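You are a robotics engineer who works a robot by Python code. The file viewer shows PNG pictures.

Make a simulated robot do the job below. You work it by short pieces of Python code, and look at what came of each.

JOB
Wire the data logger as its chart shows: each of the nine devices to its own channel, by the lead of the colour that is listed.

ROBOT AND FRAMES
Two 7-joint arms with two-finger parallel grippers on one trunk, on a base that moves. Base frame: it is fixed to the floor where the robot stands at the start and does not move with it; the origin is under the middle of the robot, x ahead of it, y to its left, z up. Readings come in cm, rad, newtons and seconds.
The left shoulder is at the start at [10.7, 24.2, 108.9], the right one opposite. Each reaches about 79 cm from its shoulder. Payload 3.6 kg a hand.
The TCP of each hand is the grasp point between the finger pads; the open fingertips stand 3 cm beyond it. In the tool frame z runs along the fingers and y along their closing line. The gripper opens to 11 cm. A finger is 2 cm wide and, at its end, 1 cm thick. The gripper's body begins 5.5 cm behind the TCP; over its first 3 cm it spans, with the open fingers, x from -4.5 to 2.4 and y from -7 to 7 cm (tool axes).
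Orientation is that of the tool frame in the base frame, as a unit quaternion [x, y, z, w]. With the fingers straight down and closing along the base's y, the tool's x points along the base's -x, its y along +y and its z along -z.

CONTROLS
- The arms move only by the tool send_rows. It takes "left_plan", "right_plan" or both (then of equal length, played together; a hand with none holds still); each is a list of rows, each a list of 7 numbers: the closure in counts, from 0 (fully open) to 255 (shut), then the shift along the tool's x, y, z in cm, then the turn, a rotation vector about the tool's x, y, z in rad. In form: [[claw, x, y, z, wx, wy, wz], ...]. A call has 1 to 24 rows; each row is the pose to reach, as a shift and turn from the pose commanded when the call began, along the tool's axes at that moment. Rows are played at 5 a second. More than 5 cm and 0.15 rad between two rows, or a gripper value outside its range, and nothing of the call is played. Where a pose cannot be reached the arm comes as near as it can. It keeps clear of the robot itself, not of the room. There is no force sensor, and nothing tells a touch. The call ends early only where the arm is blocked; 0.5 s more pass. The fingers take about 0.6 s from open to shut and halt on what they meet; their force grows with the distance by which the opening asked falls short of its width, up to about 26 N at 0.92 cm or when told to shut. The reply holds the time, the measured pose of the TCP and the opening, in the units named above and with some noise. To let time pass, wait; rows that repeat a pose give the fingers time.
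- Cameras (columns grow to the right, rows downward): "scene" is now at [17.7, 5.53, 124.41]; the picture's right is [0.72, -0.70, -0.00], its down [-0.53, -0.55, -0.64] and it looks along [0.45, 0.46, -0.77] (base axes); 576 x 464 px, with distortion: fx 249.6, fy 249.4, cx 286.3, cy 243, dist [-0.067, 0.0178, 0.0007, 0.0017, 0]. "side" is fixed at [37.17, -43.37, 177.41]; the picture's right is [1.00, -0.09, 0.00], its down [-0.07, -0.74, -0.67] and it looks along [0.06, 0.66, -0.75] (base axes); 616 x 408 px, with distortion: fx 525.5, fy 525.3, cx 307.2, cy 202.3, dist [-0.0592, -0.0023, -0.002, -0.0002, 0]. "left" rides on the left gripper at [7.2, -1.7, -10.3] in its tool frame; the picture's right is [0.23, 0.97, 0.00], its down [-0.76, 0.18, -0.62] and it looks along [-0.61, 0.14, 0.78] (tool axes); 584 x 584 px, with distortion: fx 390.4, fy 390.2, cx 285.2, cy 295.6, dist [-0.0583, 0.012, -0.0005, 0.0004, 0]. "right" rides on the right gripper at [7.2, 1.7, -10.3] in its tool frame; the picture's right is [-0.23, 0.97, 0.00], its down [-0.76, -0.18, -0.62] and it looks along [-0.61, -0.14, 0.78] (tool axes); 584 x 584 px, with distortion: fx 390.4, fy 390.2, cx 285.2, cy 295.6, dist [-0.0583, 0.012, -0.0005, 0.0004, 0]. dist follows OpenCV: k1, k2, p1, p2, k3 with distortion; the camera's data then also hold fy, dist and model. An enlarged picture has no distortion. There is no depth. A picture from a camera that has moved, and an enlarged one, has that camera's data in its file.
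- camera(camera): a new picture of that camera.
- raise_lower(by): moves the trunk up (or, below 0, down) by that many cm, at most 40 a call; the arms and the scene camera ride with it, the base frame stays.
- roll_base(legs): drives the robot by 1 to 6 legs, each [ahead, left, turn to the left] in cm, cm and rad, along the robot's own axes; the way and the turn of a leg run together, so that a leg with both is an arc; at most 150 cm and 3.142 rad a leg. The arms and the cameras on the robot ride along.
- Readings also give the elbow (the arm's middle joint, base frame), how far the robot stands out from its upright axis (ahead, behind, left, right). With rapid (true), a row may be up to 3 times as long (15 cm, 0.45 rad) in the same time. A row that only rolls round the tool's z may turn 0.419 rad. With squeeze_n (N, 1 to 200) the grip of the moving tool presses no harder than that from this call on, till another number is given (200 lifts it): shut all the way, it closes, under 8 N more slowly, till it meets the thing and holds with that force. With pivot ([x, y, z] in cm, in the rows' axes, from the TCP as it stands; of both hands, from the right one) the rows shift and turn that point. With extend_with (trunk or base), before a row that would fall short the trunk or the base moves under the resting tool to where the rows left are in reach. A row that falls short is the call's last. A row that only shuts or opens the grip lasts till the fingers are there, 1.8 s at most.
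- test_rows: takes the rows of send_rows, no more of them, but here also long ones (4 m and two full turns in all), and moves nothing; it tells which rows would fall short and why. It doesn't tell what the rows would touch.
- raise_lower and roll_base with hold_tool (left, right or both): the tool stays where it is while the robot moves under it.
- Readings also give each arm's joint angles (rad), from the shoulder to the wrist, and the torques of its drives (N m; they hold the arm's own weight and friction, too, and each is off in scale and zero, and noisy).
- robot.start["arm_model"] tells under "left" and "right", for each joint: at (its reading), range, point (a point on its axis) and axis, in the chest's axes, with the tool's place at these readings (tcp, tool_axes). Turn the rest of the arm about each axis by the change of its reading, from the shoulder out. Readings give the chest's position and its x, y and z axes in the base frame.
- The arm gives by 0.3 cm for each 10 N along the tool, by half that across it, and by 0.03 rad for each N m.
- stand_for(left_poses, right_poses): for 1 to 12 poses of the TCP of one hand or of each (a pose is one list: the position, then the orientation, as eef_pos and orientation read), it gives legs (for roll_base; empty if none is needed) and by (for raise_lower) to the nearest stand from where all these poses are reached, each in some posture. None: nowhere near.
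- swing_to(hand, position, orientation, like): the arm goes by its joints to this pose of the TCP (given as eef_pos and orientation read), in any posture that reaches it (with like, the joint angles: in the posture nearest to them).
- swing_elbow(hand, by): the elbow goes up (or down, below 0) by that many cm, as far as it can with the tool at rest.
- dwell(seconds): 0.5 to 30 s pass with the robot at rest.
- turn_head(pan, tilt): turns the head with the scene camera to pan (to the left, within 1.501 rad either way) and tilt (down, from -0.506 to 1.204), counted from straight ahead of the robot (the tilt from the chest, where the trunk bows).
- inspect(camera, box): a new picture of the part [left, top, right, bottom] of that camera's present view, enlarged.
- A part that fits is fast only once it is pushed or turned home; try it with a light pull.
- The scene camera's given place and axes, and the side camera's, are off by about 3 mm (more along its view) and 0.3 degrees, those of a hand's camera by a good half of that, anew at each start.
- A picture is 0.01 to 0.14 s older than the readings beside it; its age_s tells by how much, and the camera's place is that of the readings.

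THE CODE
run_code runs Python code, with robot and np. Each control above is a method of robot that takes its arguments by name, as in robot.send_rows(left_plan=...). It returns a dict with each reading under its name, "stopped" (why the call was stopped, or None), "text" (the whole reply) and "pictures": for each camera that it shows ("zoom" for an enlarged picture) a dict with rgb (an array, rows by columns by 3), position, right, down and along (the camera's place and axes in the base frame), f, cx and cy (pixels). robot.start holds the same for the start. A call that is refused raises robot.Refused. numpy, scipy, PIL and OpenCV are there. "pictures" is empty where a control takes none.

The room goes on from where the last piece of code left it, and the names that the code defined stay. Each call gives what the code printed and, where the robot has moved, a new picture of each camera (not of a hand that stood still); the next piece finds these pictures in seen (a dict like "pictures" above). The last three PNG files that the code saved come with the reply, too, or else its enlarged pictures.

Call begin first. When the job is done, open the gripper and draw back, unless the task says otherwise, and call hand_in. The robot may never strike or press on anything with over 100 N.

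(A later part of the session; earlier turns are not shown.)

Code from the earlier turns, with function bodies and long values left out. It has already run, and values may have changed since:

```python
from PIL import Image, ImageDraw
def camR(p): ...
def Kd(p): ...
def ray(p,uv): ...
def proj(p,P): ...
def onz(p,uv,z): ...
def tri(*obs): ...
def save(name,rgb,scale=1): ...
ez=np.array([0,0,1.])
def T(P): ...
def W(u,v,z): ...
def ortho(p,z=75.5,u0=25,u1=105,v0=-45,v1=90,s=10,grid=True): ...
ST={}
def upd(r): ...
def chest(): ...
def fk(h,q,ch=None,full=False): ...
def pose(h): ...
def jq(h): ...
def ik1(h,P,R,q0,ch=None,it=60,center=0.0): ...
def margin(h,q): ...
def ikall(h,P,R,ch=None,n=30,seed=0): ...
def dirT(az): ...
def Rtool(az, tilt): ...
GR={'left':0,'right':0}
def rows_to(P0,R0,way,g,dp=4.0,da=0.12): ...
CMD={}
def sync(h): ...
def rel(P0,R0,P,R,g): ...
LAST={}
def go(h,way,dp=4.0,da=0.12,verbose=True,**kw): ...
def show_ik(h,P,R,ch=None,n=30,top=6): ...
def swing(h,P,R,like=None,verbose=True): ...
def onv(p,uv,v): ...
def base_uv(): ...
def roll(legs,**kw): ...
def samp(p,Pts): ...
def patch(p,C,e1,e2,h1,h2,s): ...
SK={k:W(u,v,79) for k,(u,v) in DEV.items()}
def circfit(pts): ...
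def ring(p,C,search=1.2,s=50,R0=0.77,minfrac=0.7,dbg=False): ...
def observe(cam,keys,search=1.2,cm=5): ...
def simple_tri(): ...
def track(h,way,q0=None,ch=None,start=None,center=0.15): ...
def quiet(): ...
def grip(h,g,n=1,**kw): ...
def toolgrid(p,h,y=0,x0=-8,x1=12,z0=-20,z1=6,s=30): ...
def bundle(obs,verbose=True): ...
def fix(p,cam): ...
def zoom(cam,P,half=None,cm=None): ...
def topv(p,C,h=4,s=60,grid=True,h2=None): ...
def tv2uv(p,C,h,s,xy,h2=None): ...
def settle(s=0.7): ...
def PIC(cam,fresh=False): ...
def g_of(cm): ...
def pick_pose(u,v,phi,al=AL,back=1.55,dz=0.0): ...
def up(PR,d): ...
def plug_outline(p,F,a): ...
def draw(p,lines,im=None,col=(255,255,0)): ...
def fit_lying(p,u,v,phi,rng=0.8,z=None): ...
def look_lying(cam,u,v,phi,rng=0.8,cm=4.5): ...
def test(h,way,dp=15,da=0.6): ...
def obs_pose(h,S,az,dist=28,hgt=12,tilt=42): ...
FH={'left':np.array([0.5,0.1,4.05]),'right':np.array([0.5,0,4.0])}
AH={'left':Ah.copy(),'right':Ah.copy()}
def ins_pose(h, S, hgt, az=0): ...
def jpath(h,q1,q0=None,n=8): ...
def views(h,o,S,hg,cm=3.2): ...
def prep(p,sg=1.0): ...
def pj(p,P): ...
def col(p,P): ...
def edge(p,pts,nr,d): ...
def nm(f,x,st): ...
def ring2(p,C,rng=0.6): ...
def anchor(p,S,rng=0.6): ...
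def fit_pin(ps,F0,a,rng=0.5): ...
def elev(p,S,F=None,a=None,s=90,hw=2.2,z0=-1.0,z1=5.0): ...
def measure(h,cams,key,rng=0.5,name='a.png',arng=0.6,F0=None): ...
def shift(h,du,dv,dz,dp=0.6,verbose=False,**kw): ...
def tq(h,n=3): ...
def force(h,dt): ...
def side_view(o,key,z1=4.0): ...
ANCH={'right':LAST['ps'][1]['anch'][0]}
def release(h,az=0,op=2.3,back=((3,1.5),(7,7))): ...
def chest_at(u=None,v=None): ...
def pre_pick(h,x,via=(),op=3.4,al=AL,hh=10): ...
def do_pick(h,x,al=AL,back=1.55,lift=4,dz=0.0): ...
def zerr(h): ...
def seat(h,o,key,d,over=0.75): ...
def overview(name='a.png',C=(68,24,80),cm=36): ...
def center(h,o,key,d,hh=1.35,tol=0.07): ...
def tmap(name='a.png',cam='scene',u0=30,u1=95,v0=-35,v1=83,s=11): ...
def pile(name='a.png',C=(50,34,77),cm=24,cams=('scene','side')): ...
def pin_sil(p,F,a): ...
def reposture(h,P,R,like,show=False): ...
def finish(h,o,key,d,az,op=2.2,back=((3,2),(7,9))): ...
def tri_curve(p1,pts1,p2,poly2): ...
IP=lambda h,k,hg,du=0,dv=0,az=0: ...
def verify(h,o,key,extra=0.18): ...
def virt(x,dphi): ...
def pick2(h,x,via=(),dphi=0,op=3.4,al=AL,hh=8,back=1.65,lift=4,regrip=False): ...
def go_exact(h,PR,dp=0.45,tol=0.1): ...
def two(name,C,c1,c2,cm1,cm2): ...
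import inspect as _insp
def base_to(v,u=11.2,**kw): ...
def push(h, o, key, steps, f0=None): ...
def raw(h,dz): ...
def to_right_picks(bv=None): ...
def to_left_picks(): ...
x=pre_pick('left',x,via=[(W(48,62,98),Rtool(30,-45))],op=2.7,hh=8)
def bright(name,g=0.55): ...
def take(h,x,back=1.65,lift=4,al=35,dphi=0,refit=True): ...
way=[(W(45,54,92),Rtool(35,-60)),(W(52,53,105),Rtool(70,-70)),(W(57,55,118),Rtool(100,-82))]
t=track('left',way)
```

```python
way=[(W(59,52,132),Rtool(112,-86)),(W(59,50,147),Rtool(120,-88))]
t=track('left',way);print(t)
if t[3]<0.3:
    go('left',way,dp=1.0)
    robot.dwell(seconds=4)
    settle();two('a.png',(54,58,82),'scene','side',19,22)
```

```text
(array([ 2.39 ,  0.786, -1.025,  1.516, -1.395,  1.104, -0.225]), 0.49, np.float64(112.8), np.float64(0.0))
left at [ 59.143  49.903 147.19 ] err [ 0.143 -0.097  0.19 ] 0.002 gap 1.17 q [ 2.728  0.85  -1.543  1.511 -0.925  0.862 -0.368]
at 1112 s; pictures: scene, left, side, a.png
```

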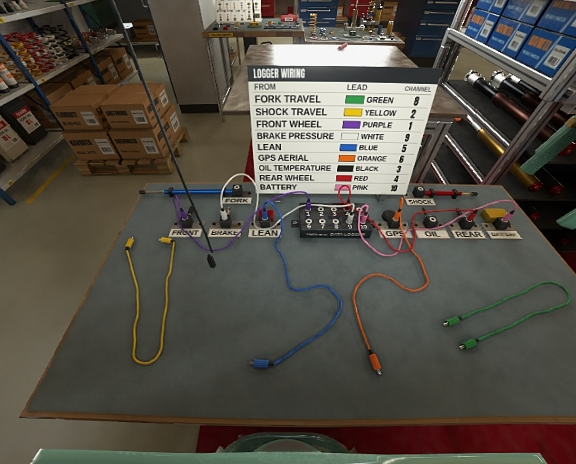

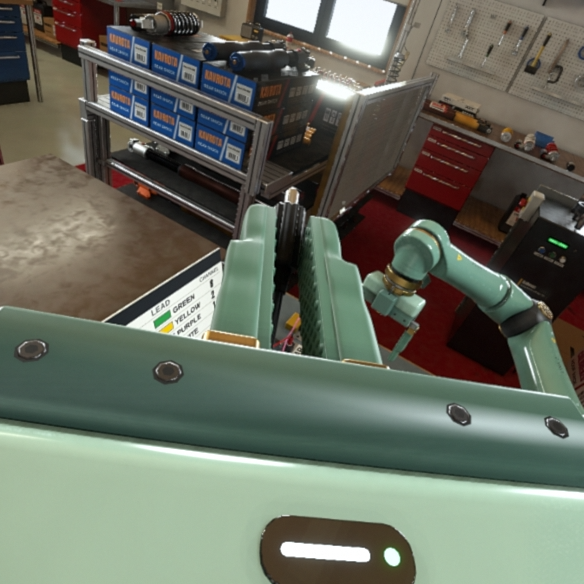

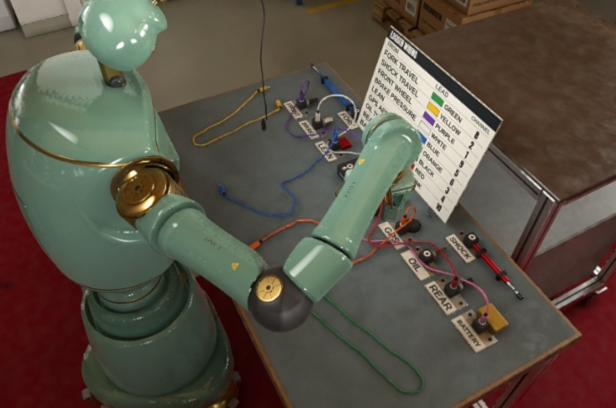

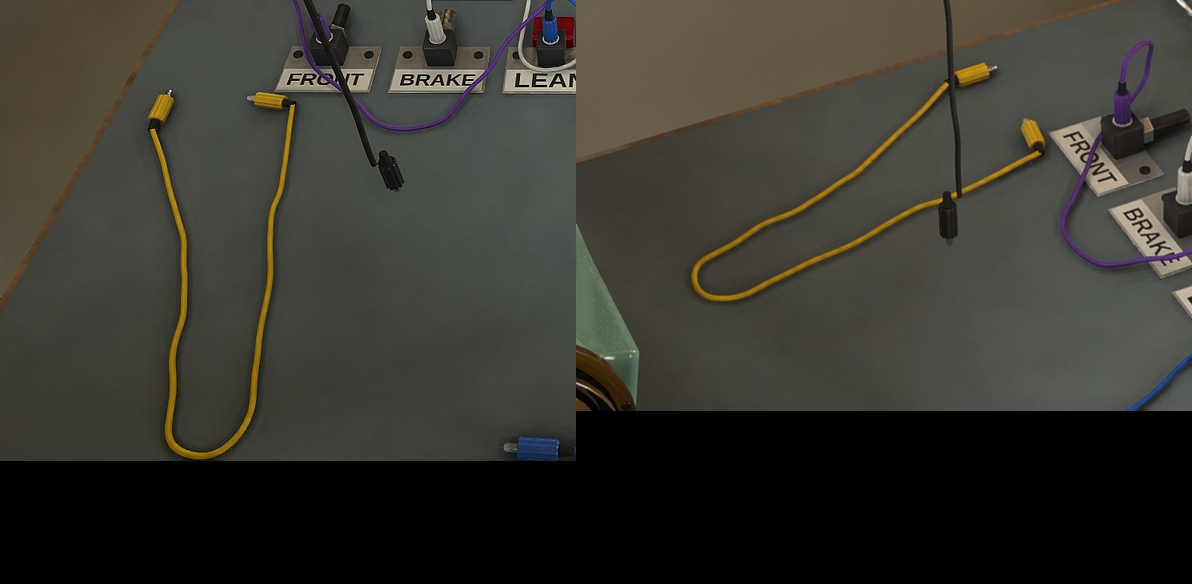

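```python
Ra=Rtool(120,-88)
way2=[(W(59,48,139),Ra),(W(58,39,133),Rtool(105,-80)),(W(57,29,124),Rtool(85,-60))]
print(track('left',way2))
go('right',(W(58,-16,107),Rtool(80,12)),verbose=False)
robot.dwell(seconds=3)
go('left',way2,dp=1.3)
base_to(23,hold_tool='both')
settle();two('a.png',(54,48,80),'scene','side',17,20)
```

```text
(array([ 2.105,  0.373, -1.169,  1.579, -1.279,  1.244, -0.673]), 0.41, np.float64(119.1), np.float64(0.0))
left at [ 57.181  29.117 124.15 ] err [0.181 0.117 0.15 ] 0.002 gap 1.17 q [ 2.314  0.428 -1.489  1.585 -0.895  1.04  -0.812]
base (array([10.82 , 23.006]), np.float64(0.001935746031829555)) t 1129.0
at 1130 s; pictures: scene, right, left, side, a.png
```

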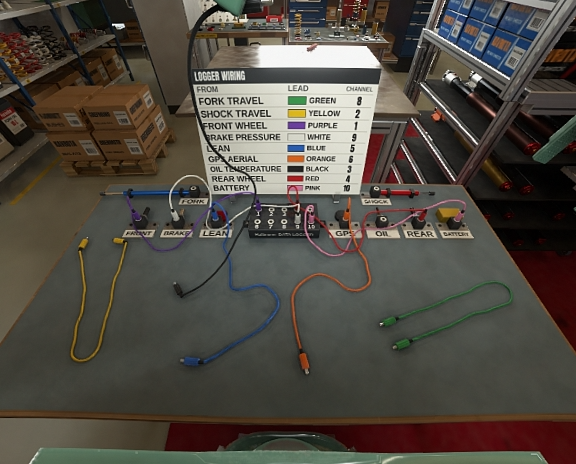

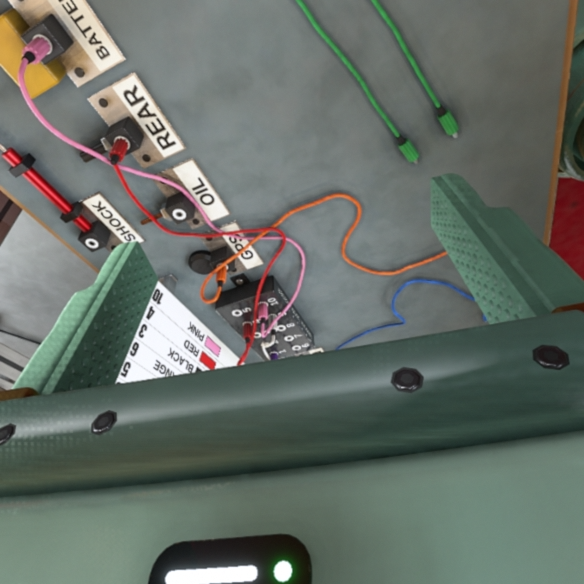

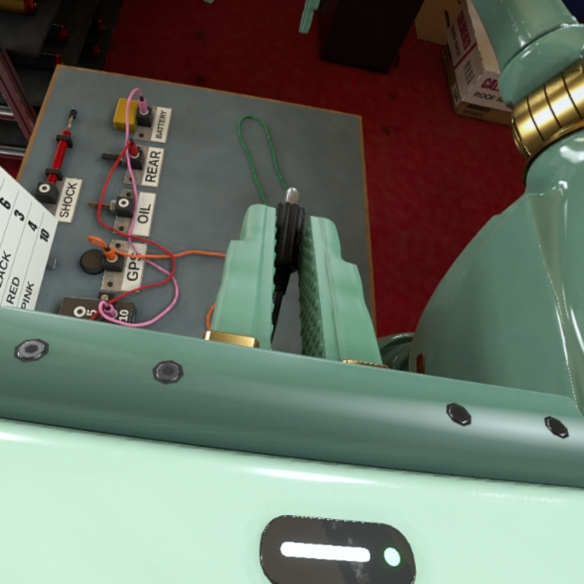

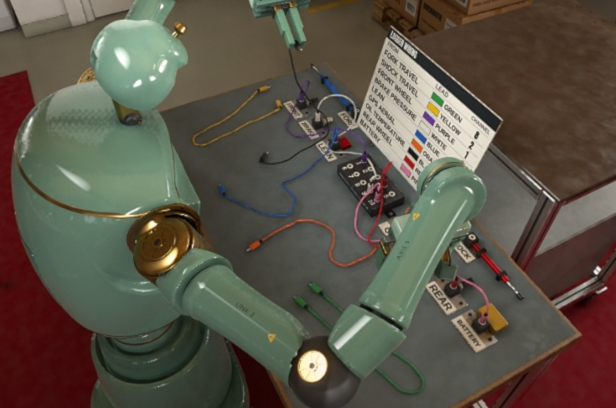

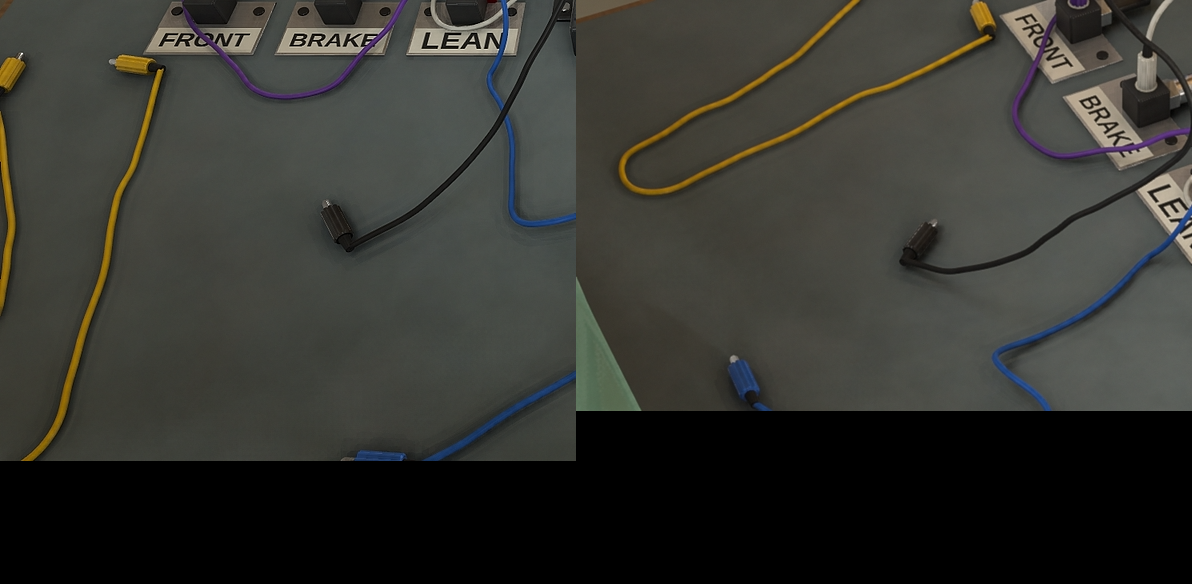

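```python
go('right',(W(58,-26,107),Rtool(80,12)),verbose=False)
way=[(W(53,18,124),Rtool(75,-50)),(W(51,11,124),Rtool(70,-45))]
t=track('left',way);print(t)
if t[3]<0.3:
    go('left',way,dp=1.2)
    settle();two('a.png',(54,44,78),'scene','side',12,14)
```

```text
(array([ 2.286,  0.142, -1.279,  1.396, -1.202,  1.515, -0.927]), 0.54, np.float64(122.2), np.float64(0.0))
left at [ 50.862  10.992 124.31 ] err [-0.138 -0.008  0.31 ] 0.003 gap 1.17 q [ 2.431  0.171 -1.487  1.403 -0.932  1.388 -1.011]
at 1135 s; pictures: scene, right, left, side, a.png
```

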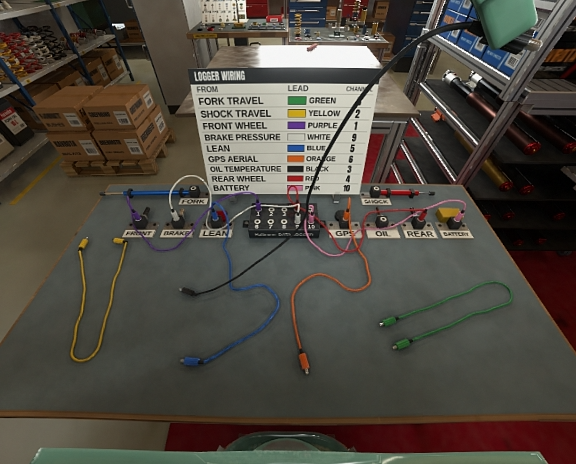

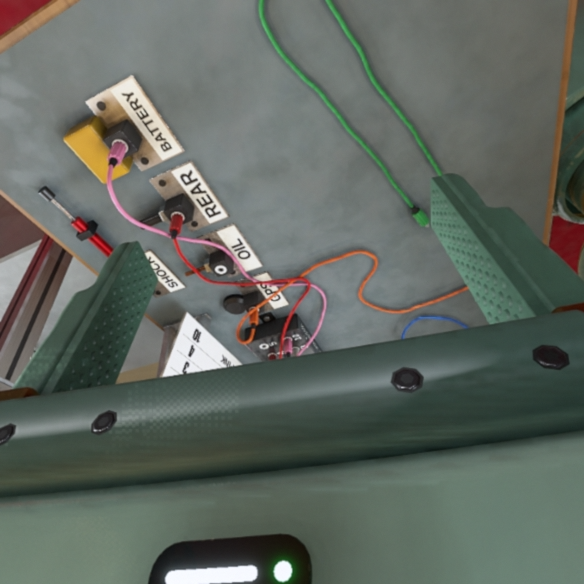

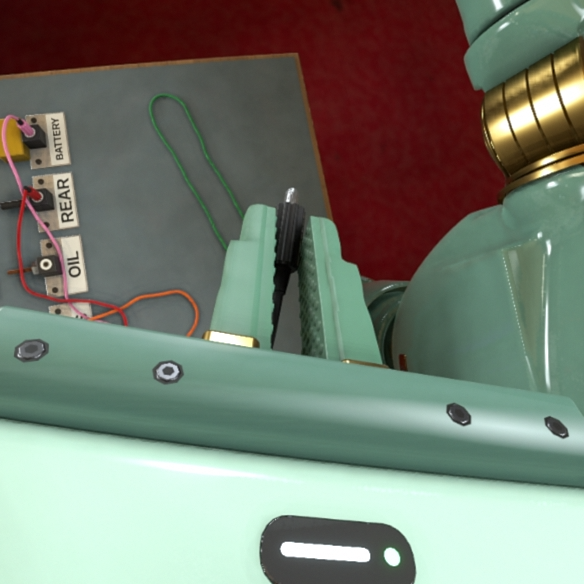

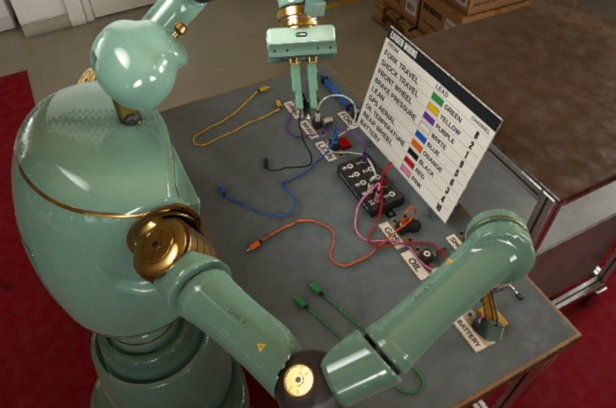

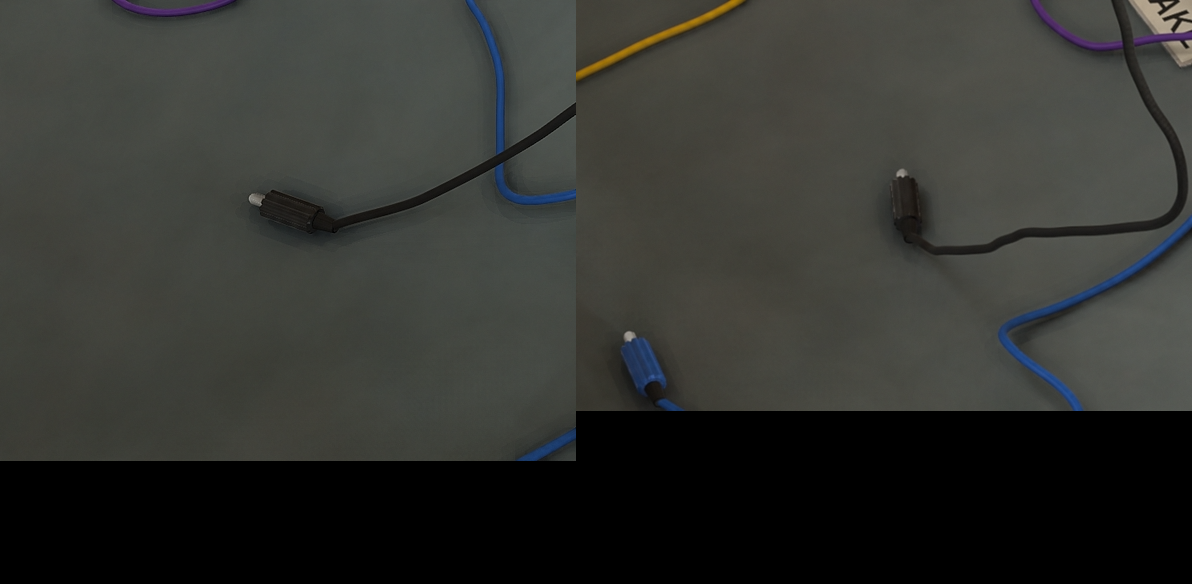

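```python
way=[(W(54,16,112),Rtool(50,-20)),(W(59,21,100),Rtool(20,15)),IP('left',3,9,du=-12)]
t=track('left',way);print(t)
if t[3]<0.3:
    go('left',way,dp=2)
    OP=obs_pose('right',SK[3],88,29,21,36);print(T(OP[0]),track('right',[OP]))
    go('right',OP)
    settle()
    two('a.png',(77.5,24,81.5),'right','left',6,6)
```

```text
(array([ 2.204,  0.161, -2.049,  1.905, -2.36 ,  1.387, -1.664]), 0.5, np.float64(120.6), np.float64(0.0))
left at [64.409 23.917 92.44 ] err [-0.083 -0.058  0.316] 0.001 gap 1.17 q [ 2.379  0.04  -2.241  1.904 -2.173  1.121 -1.477]
[79.484  6.805 96.369] (array([ 1.801,  0.443, -1.483,  0.804, -1.554,  1.668,  1.429]), 0.55, np.float64(110.2), np.float64(0.0))
right at [79.361  6.671 96.84 ] err [-0.123 -0.134  0.471] 0.005 gap 10.99 q [ 1.752  0.45  -1.323  0.836 -1.721  1.735  1.445]
at 1143 s; pictures: scene, right, left, side, a.png
```

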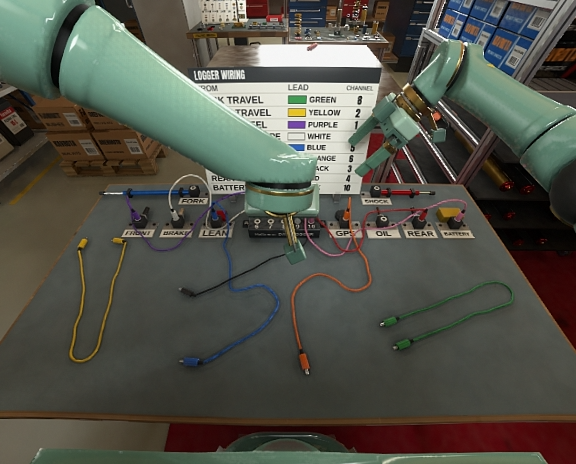

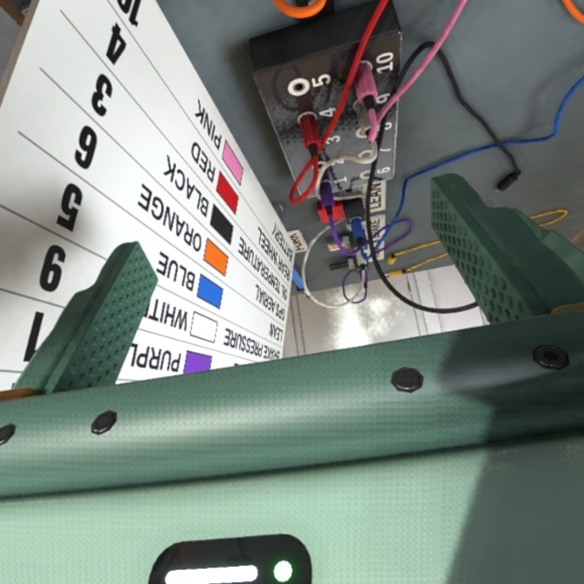

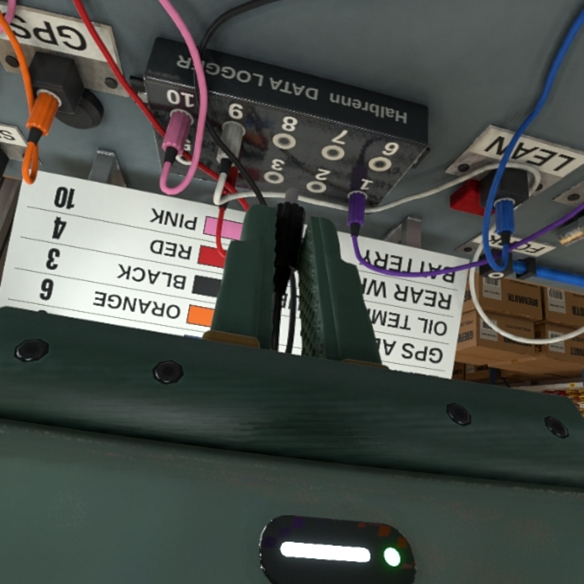

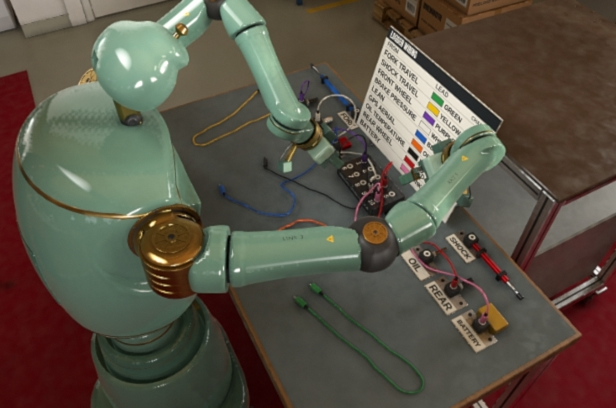

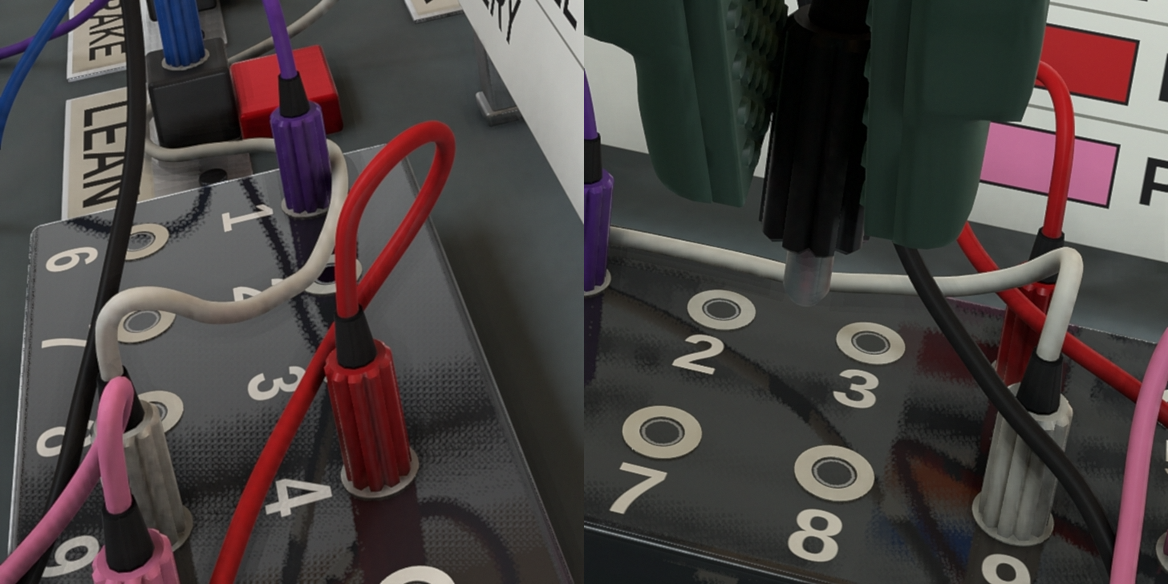

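```python
OP=obs_pose('right',SK[3],64,30,16,40);print(T(OP[0]),track('right',[OP]))
go('right',OP)
go('left',[IP('left',3,10,du=-5,dv=0.6),IP('left',3,9,du=0.8,dv=0.5),IP('left',3,5.5,du=0.8,dv=0.4)],dp=1.0)
settle()
two('a.png',(77.5,24,83.5),'right','left',7,7)
```

```text
[72.079  7.174 92.208] (array([ 1.528,  0.823, -1.261,  1.64 , -1.837,  1.207,  2.418]), 0.58, np.float64(104.1), np.float64(0.0))
right at [72.103  7.208 92.38 ] err [0.024 0.034 0.172] 0.004 gap 10.99 q [ 1.468  0.813 -1.18   1.655 -1.899  1.253  2.417]
left at [77.34  24.415 89.09 ] err [0.048 0.04  0.466] 0.003 gap 1.17 q [ 2.121  0.012 -2.255  1.349 -2.039  0.997 -1.894]
at 1149 s; pictures: scene, right, left, side, a.png
```

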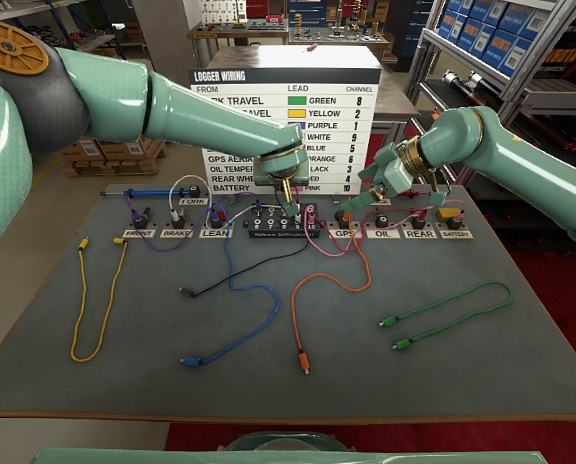

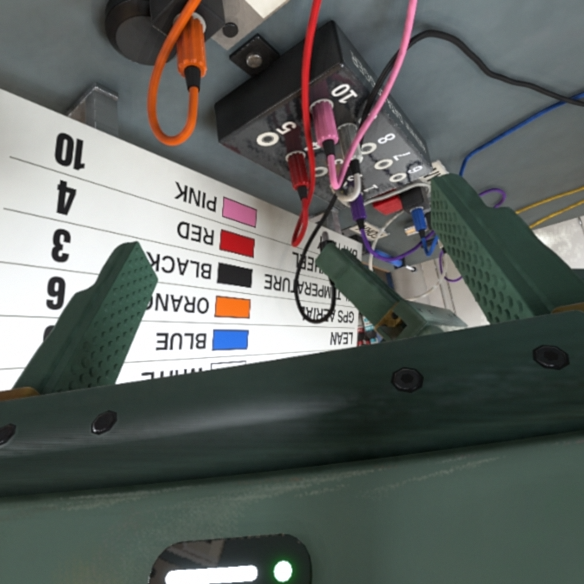

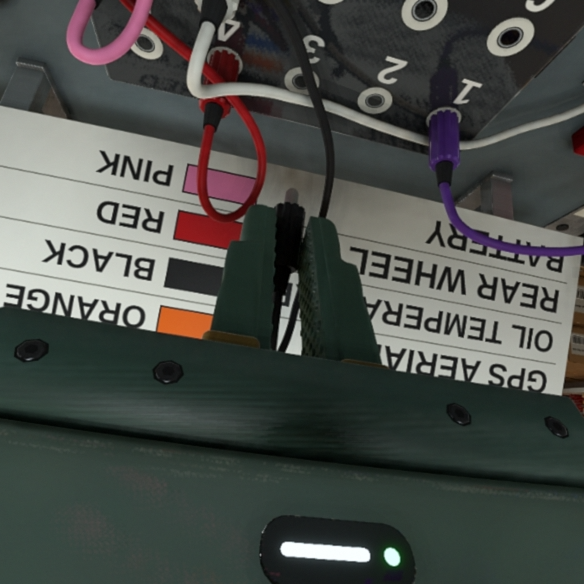

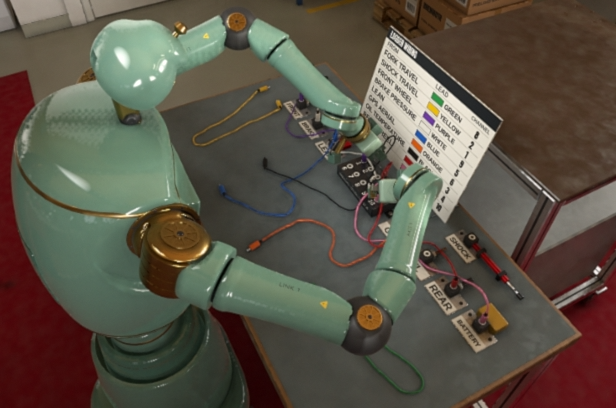

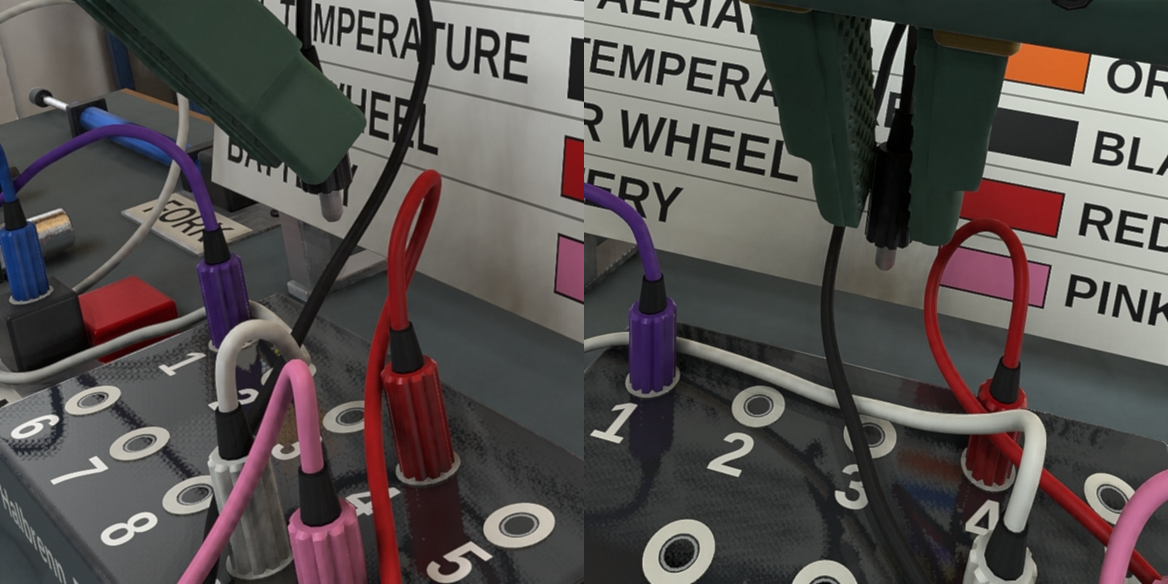

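```python
go('left',[IP('left',3,3.5,du=0.8,dv=0.0),IP('left',3,2.0,du=0.6,dv=0.0)],dp=0.5)
settle()
two('a.png',(78,24,82),'right','left',5.5,5.5);bright('a.png',0.7)
```

```text
left at [77.025 24.077 85.37 ] err [-0.068  0.102  0.246] 0.001 gap 1.17 q [ 2.047 -0.016 -2.283  1.314 -2.098  0.965 -1.826]
at 1152 s; pictures: scene, left, side, a.png
```

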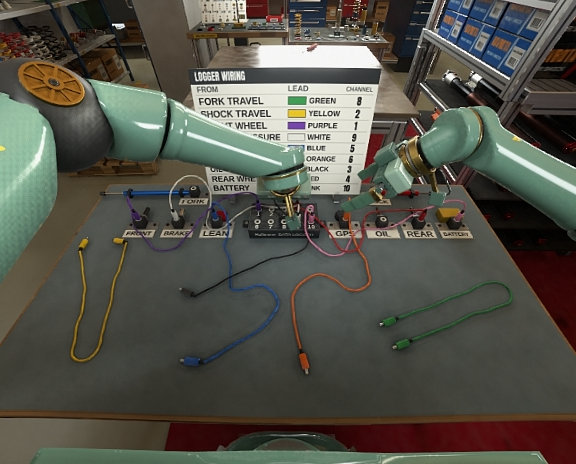

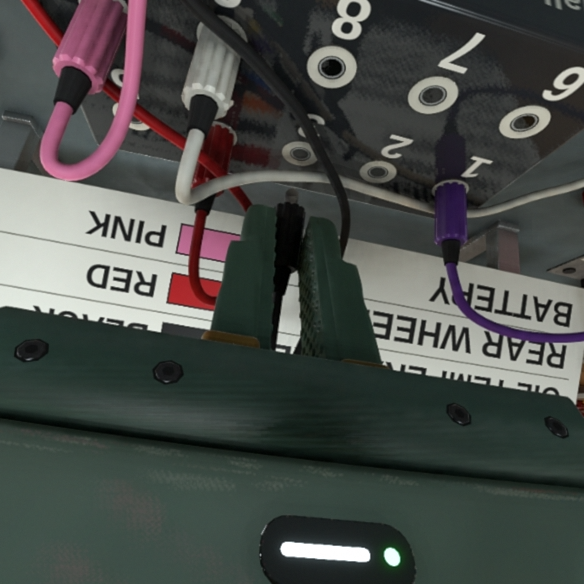

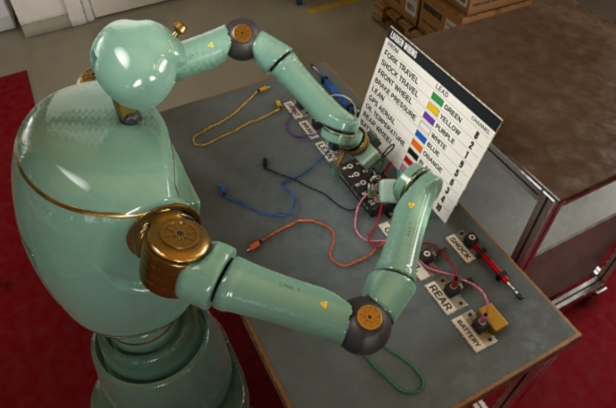

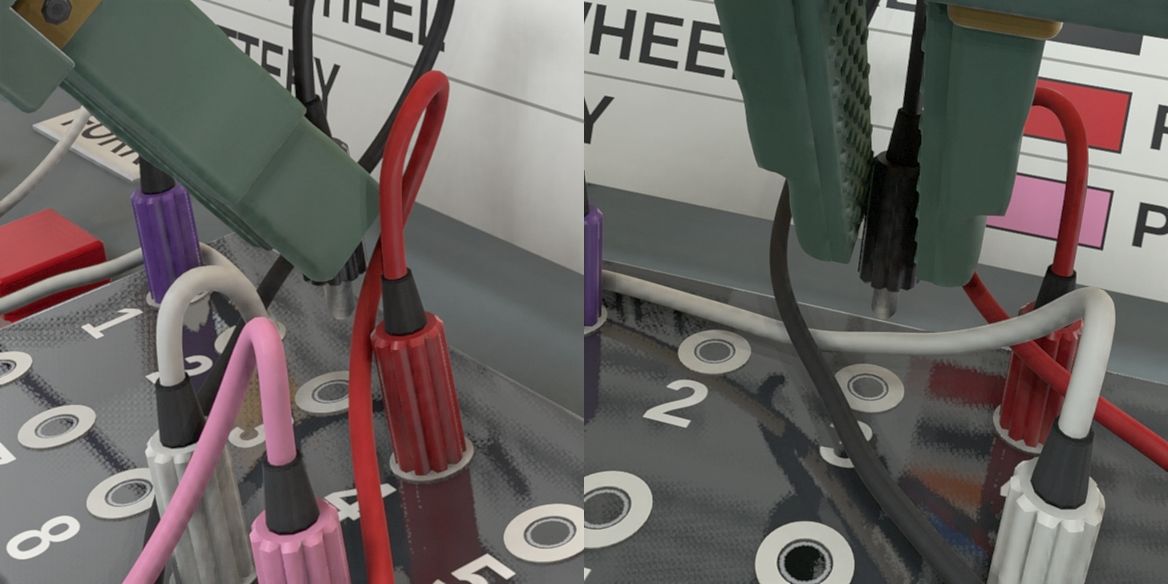

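```python
go('left',[IP('left',3,1.5,du=0.4),IP('left',3,1.45,du=0.0)],dp=0.4)
d=measure('left',['left','right'],3);bright('a.png',0.65)
```

```text
left at [76.256 24.036 84.71 ] err [-0.236  0.061  0.136] 0.004 gap 1.17 q [ 2.019  0.01  -2.239  1.346 -2.176  1.012 -1.815]
offset [-0.51 -0.06  2.07] score 0.98 model [-0.22  0.07  1.57] anch [(array([-0.2 ,  0.03,  0.  ]), np.float64(1.002), np.float64(1.67)), (array([-0.18, -0.25,  0.  ]), np.float64(1.007), np.float64(1.22))]
at 1154 s; pictures: scene, left, side, a.png
```

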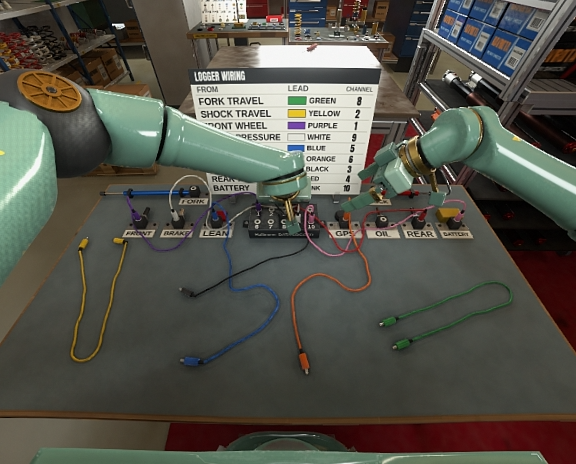

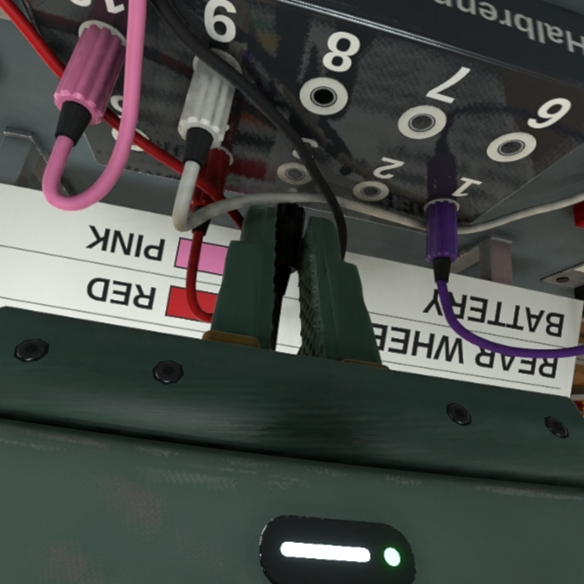

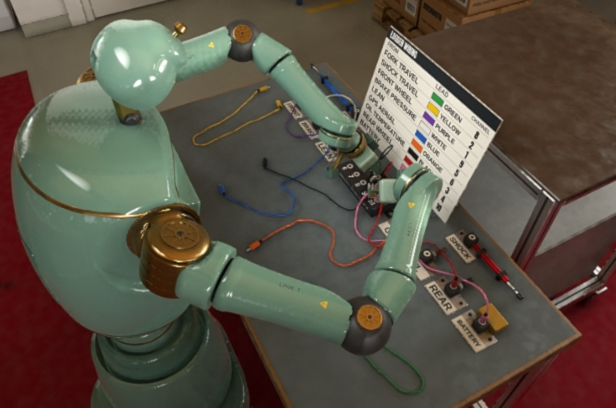

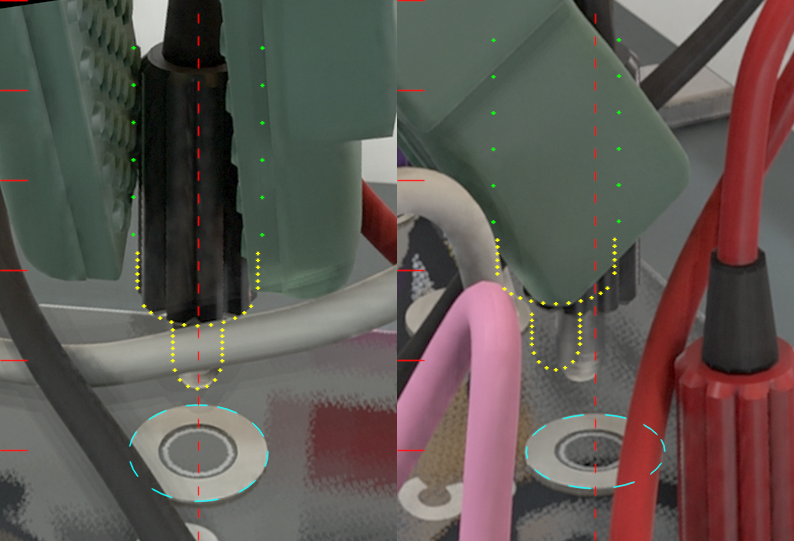

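```python
shift('left',0.2,-0.02,-0.5,dp=0.3)
d=measure('left',['left','right'],3,rng=0.15,arng=0.4,F0=SK[3]+1.3*ez);bright('a.png',0.65)
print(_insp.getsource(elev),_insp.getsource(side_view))
```

```text
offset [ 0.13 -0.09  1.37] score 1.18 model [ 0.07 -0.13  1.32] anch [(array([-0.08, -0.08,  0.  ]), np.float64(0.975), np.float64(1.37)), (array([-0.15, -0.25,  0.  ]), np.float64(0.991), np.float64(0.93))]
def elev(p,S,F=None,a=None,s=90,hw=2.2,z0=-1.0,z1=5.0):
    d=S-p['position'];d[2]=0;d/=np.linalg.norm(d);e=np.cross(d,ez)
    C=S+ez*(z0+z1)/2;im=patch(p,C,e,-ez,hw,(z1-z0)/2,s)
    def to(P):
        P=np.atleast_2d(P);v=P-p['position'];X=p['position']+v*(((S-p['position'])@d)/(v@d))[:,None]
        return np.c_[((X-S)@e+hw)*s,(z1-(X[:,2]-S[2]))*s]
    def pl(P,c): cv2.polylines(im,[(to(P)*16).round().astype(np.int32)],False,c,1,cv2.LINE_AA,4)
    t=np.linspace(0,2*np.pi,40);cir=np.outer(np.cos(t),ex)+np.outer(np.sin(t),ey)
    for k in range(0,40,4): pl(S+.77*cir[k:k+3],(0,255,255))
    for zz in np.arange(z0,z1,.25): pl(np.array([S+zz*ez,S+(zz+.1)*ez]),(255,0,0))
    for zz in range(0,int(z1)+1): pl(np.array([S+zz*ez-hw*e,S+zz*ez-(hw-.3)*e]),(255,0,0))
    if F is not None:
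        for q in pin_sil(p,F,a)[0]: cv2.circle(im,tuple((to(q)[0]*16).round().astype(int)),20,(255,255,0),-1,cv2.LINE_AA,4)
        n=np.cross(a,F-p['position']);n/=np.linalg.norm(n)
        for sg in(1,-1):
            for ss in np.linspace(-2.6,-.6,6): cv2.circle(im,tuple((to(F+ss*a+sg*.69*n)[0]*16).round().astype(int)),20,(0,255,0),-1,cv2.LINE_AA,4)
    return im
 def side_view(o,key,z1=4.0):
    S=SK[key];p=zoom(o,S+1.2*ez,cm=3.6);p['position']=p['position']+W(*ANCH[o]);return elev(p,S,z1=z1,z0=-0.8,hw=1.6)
at 1156 s; pictures: scene, left, side, a.png
```

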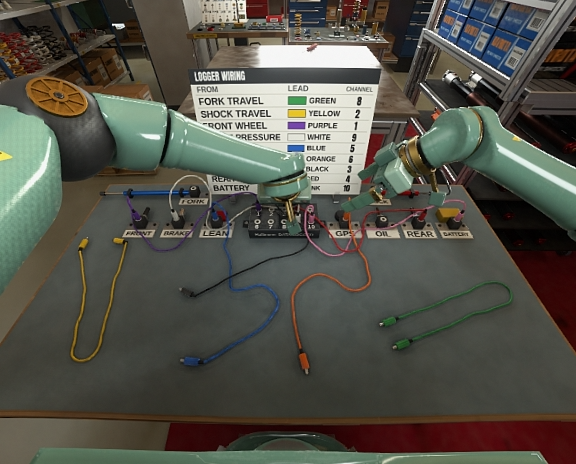

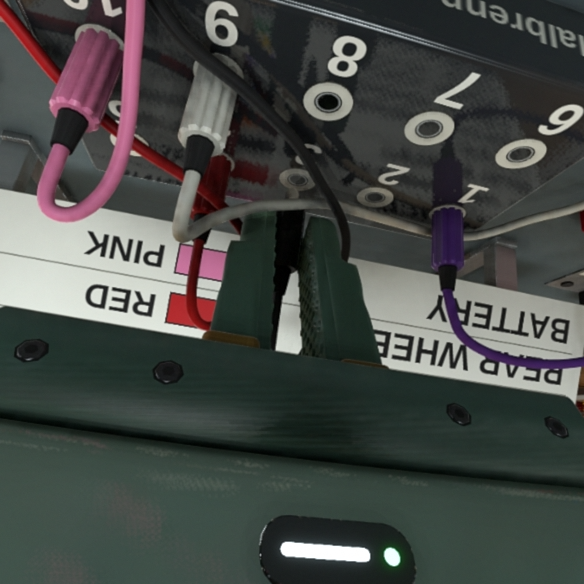

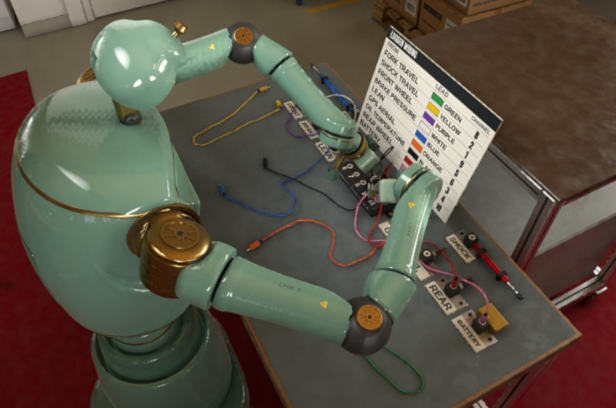

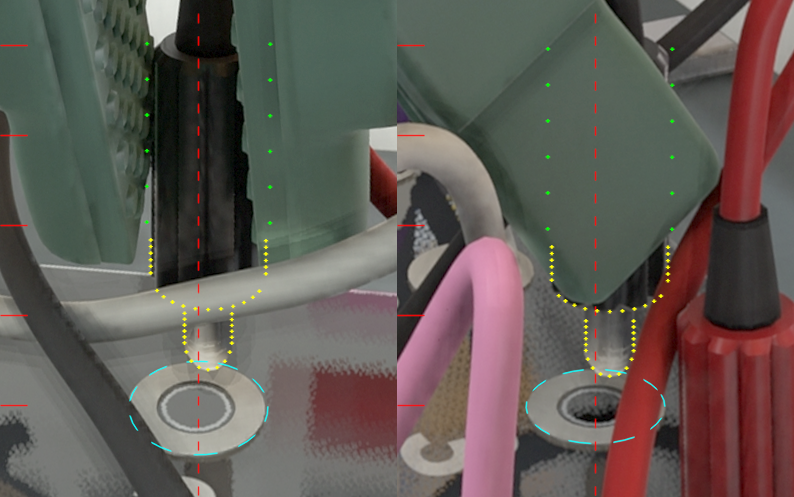

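```python
def rawto(h,P):
    P0,R=CMD[h];n=max(1,int(np.ceil(np.linalg.norm(P-P0)/0.25)))
    r=upd(robot.send_rows(**{h+'_plan':[rel(P0,R,P0+(P-P0)*(i+1)/n,R,GR[h]) for i in range(n)]}));CMD[h]=(P,R)
    if r['stopped']: print('STOPPED',r['text'][:300])
    settle(0.5)
def seat2(h,o,key,d,over=0.75):
    ANCH[o]=[p for p in LAST['ps'] if p['cam']==o][0]['anch'][0]
    settle();z0=pose(h)[0][2]-d[2];e0=zerr(h);zc=CMD[h][0][2]-d[2];t0=ST[h+'_joint torques'][0]
    def to(hh,du=0,dv=0):
        P=CMD[h][0]+W(du,dv,0);P[2]=zc+hh;rawto(h,P);f=pose(h)[0][2]-z0
        print(' asked %.2f face at %.2f gap %.2f dtorque %.1f'%(hh,f,ST[h+'_finger_gap'],ST[h+'_joint torques'][0]-t0));return f
    f=to(0.4,-d[0]*0.7,-d[1]*0.7);ims=[side_view(o,key)]
    if f>0.92: print('pin did not enter');to(1.3);save('a.png',ims[0]);return False
    f1=to(-over+0.2);f2=to(-over)
    if f1-f2>0.06 or f2>0.25: f1=f2;f2=to(-over-0.25)
    ims.append(side_view(o,key))
    ok=f2<0.25 and f1-f2<0.06
    if ok:
        f3=to(f2+0.35);ims.append(side_view(o,key));ok=f3-f2<0.12
        to(f2-0.1)
    save('a.png',np.hstack(ims));print('SEATED' if ok else 'NOT SURE');return ok
shift('left',-0.08,0.09,0,dp=0.3)
d=measure('left',['left','right'],3,rng=0.15,arng=0.4,F0=SK[3]+1.35*ez,name='b.png');bright('b.png',0.65)
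if np.hypot(d[0],d[1])<0.12: ok=seat2('left','right',3,d);bright('a.png',0.65)
```

```text
offset [-0.05 -0.01  1.39] score 1.15 model [-0.04  0.02  1.23] anch [(array([-0.16,  0.1 ,  0.  ]), np.float64(0.994), np.float64(1.43)), (array([-0.19, -0.24,  0.  ]), np.float64(1.007), np.float64(0.95))]
 asked 0.40 face at 0.79 gap 1.17 dtorque -1.9
 asked -0.55 face at 0.04 gap 1.17 dtorque -6.1
 asked -0.75 face at 0.03 gap 1.17 dtorque -7.4
 asked 0.38 face at 0.07 gap 1.17 dtorque 2.7
 asked -0.07 face at 0.06 gap 1.17 dtorque -0.9
SEATED
at 1164 s; pictures: scene, left, side, b.png, a.png
```

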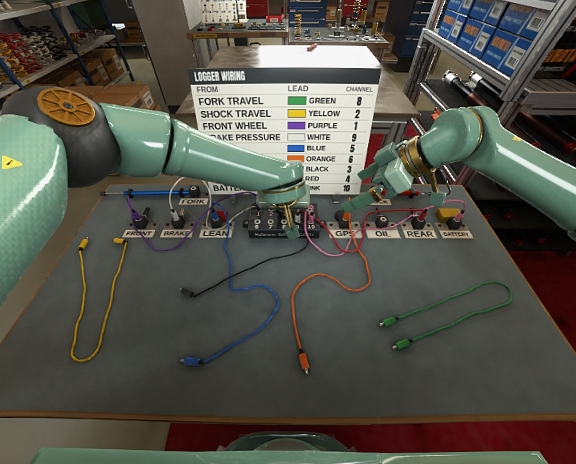

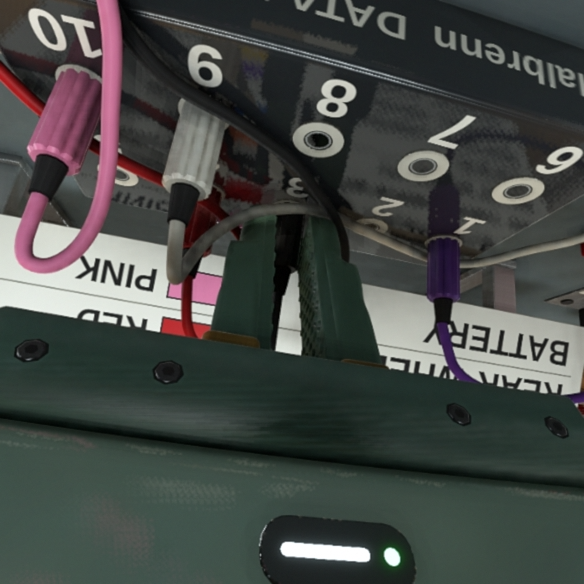

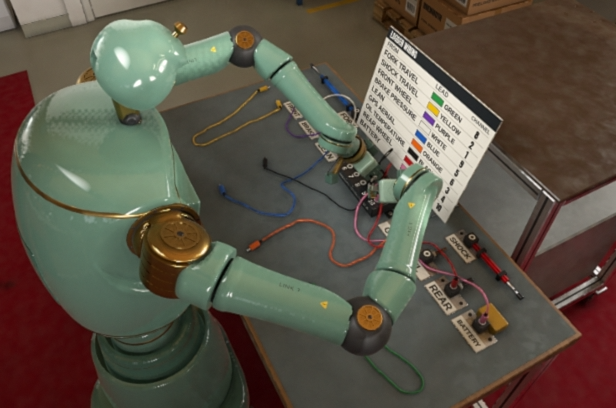

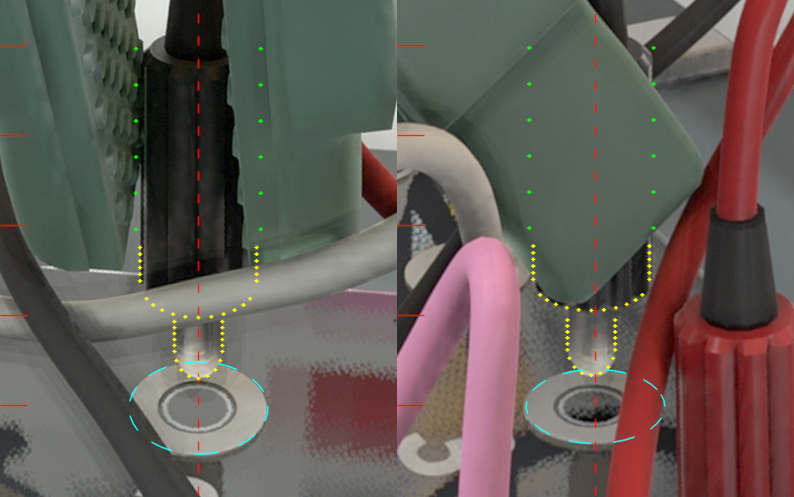

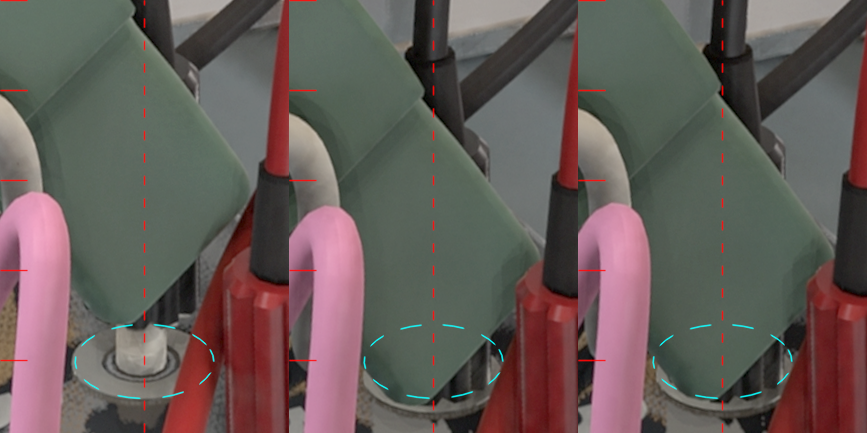

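```python
def letgo(h,op=1.8,az=0,back=((0.8,2),(5,9))):
    grip(h,g_of(op),n=2)
    P,R=CMD[h]
    go(h,[(P-b*dirT(az)+z*ez,R) for b,z in back],dp=1.0)
    settle()
letgo('left',1.8)
two('a.png',(77.5,25,82),'right','left',6,6);bright('a.png',0.7)
```

```text
left grip 212 gap 1.9
left at [71.653 24.    91.91 ] err [ 0.003 -0.049  0.296] 0.004 gap 1.9 q [ 2.238  0.084 -2.178  1.634 -2.152  1.14  -1.761]
at 1169 s; pictures: scene, left, side, a.png
```

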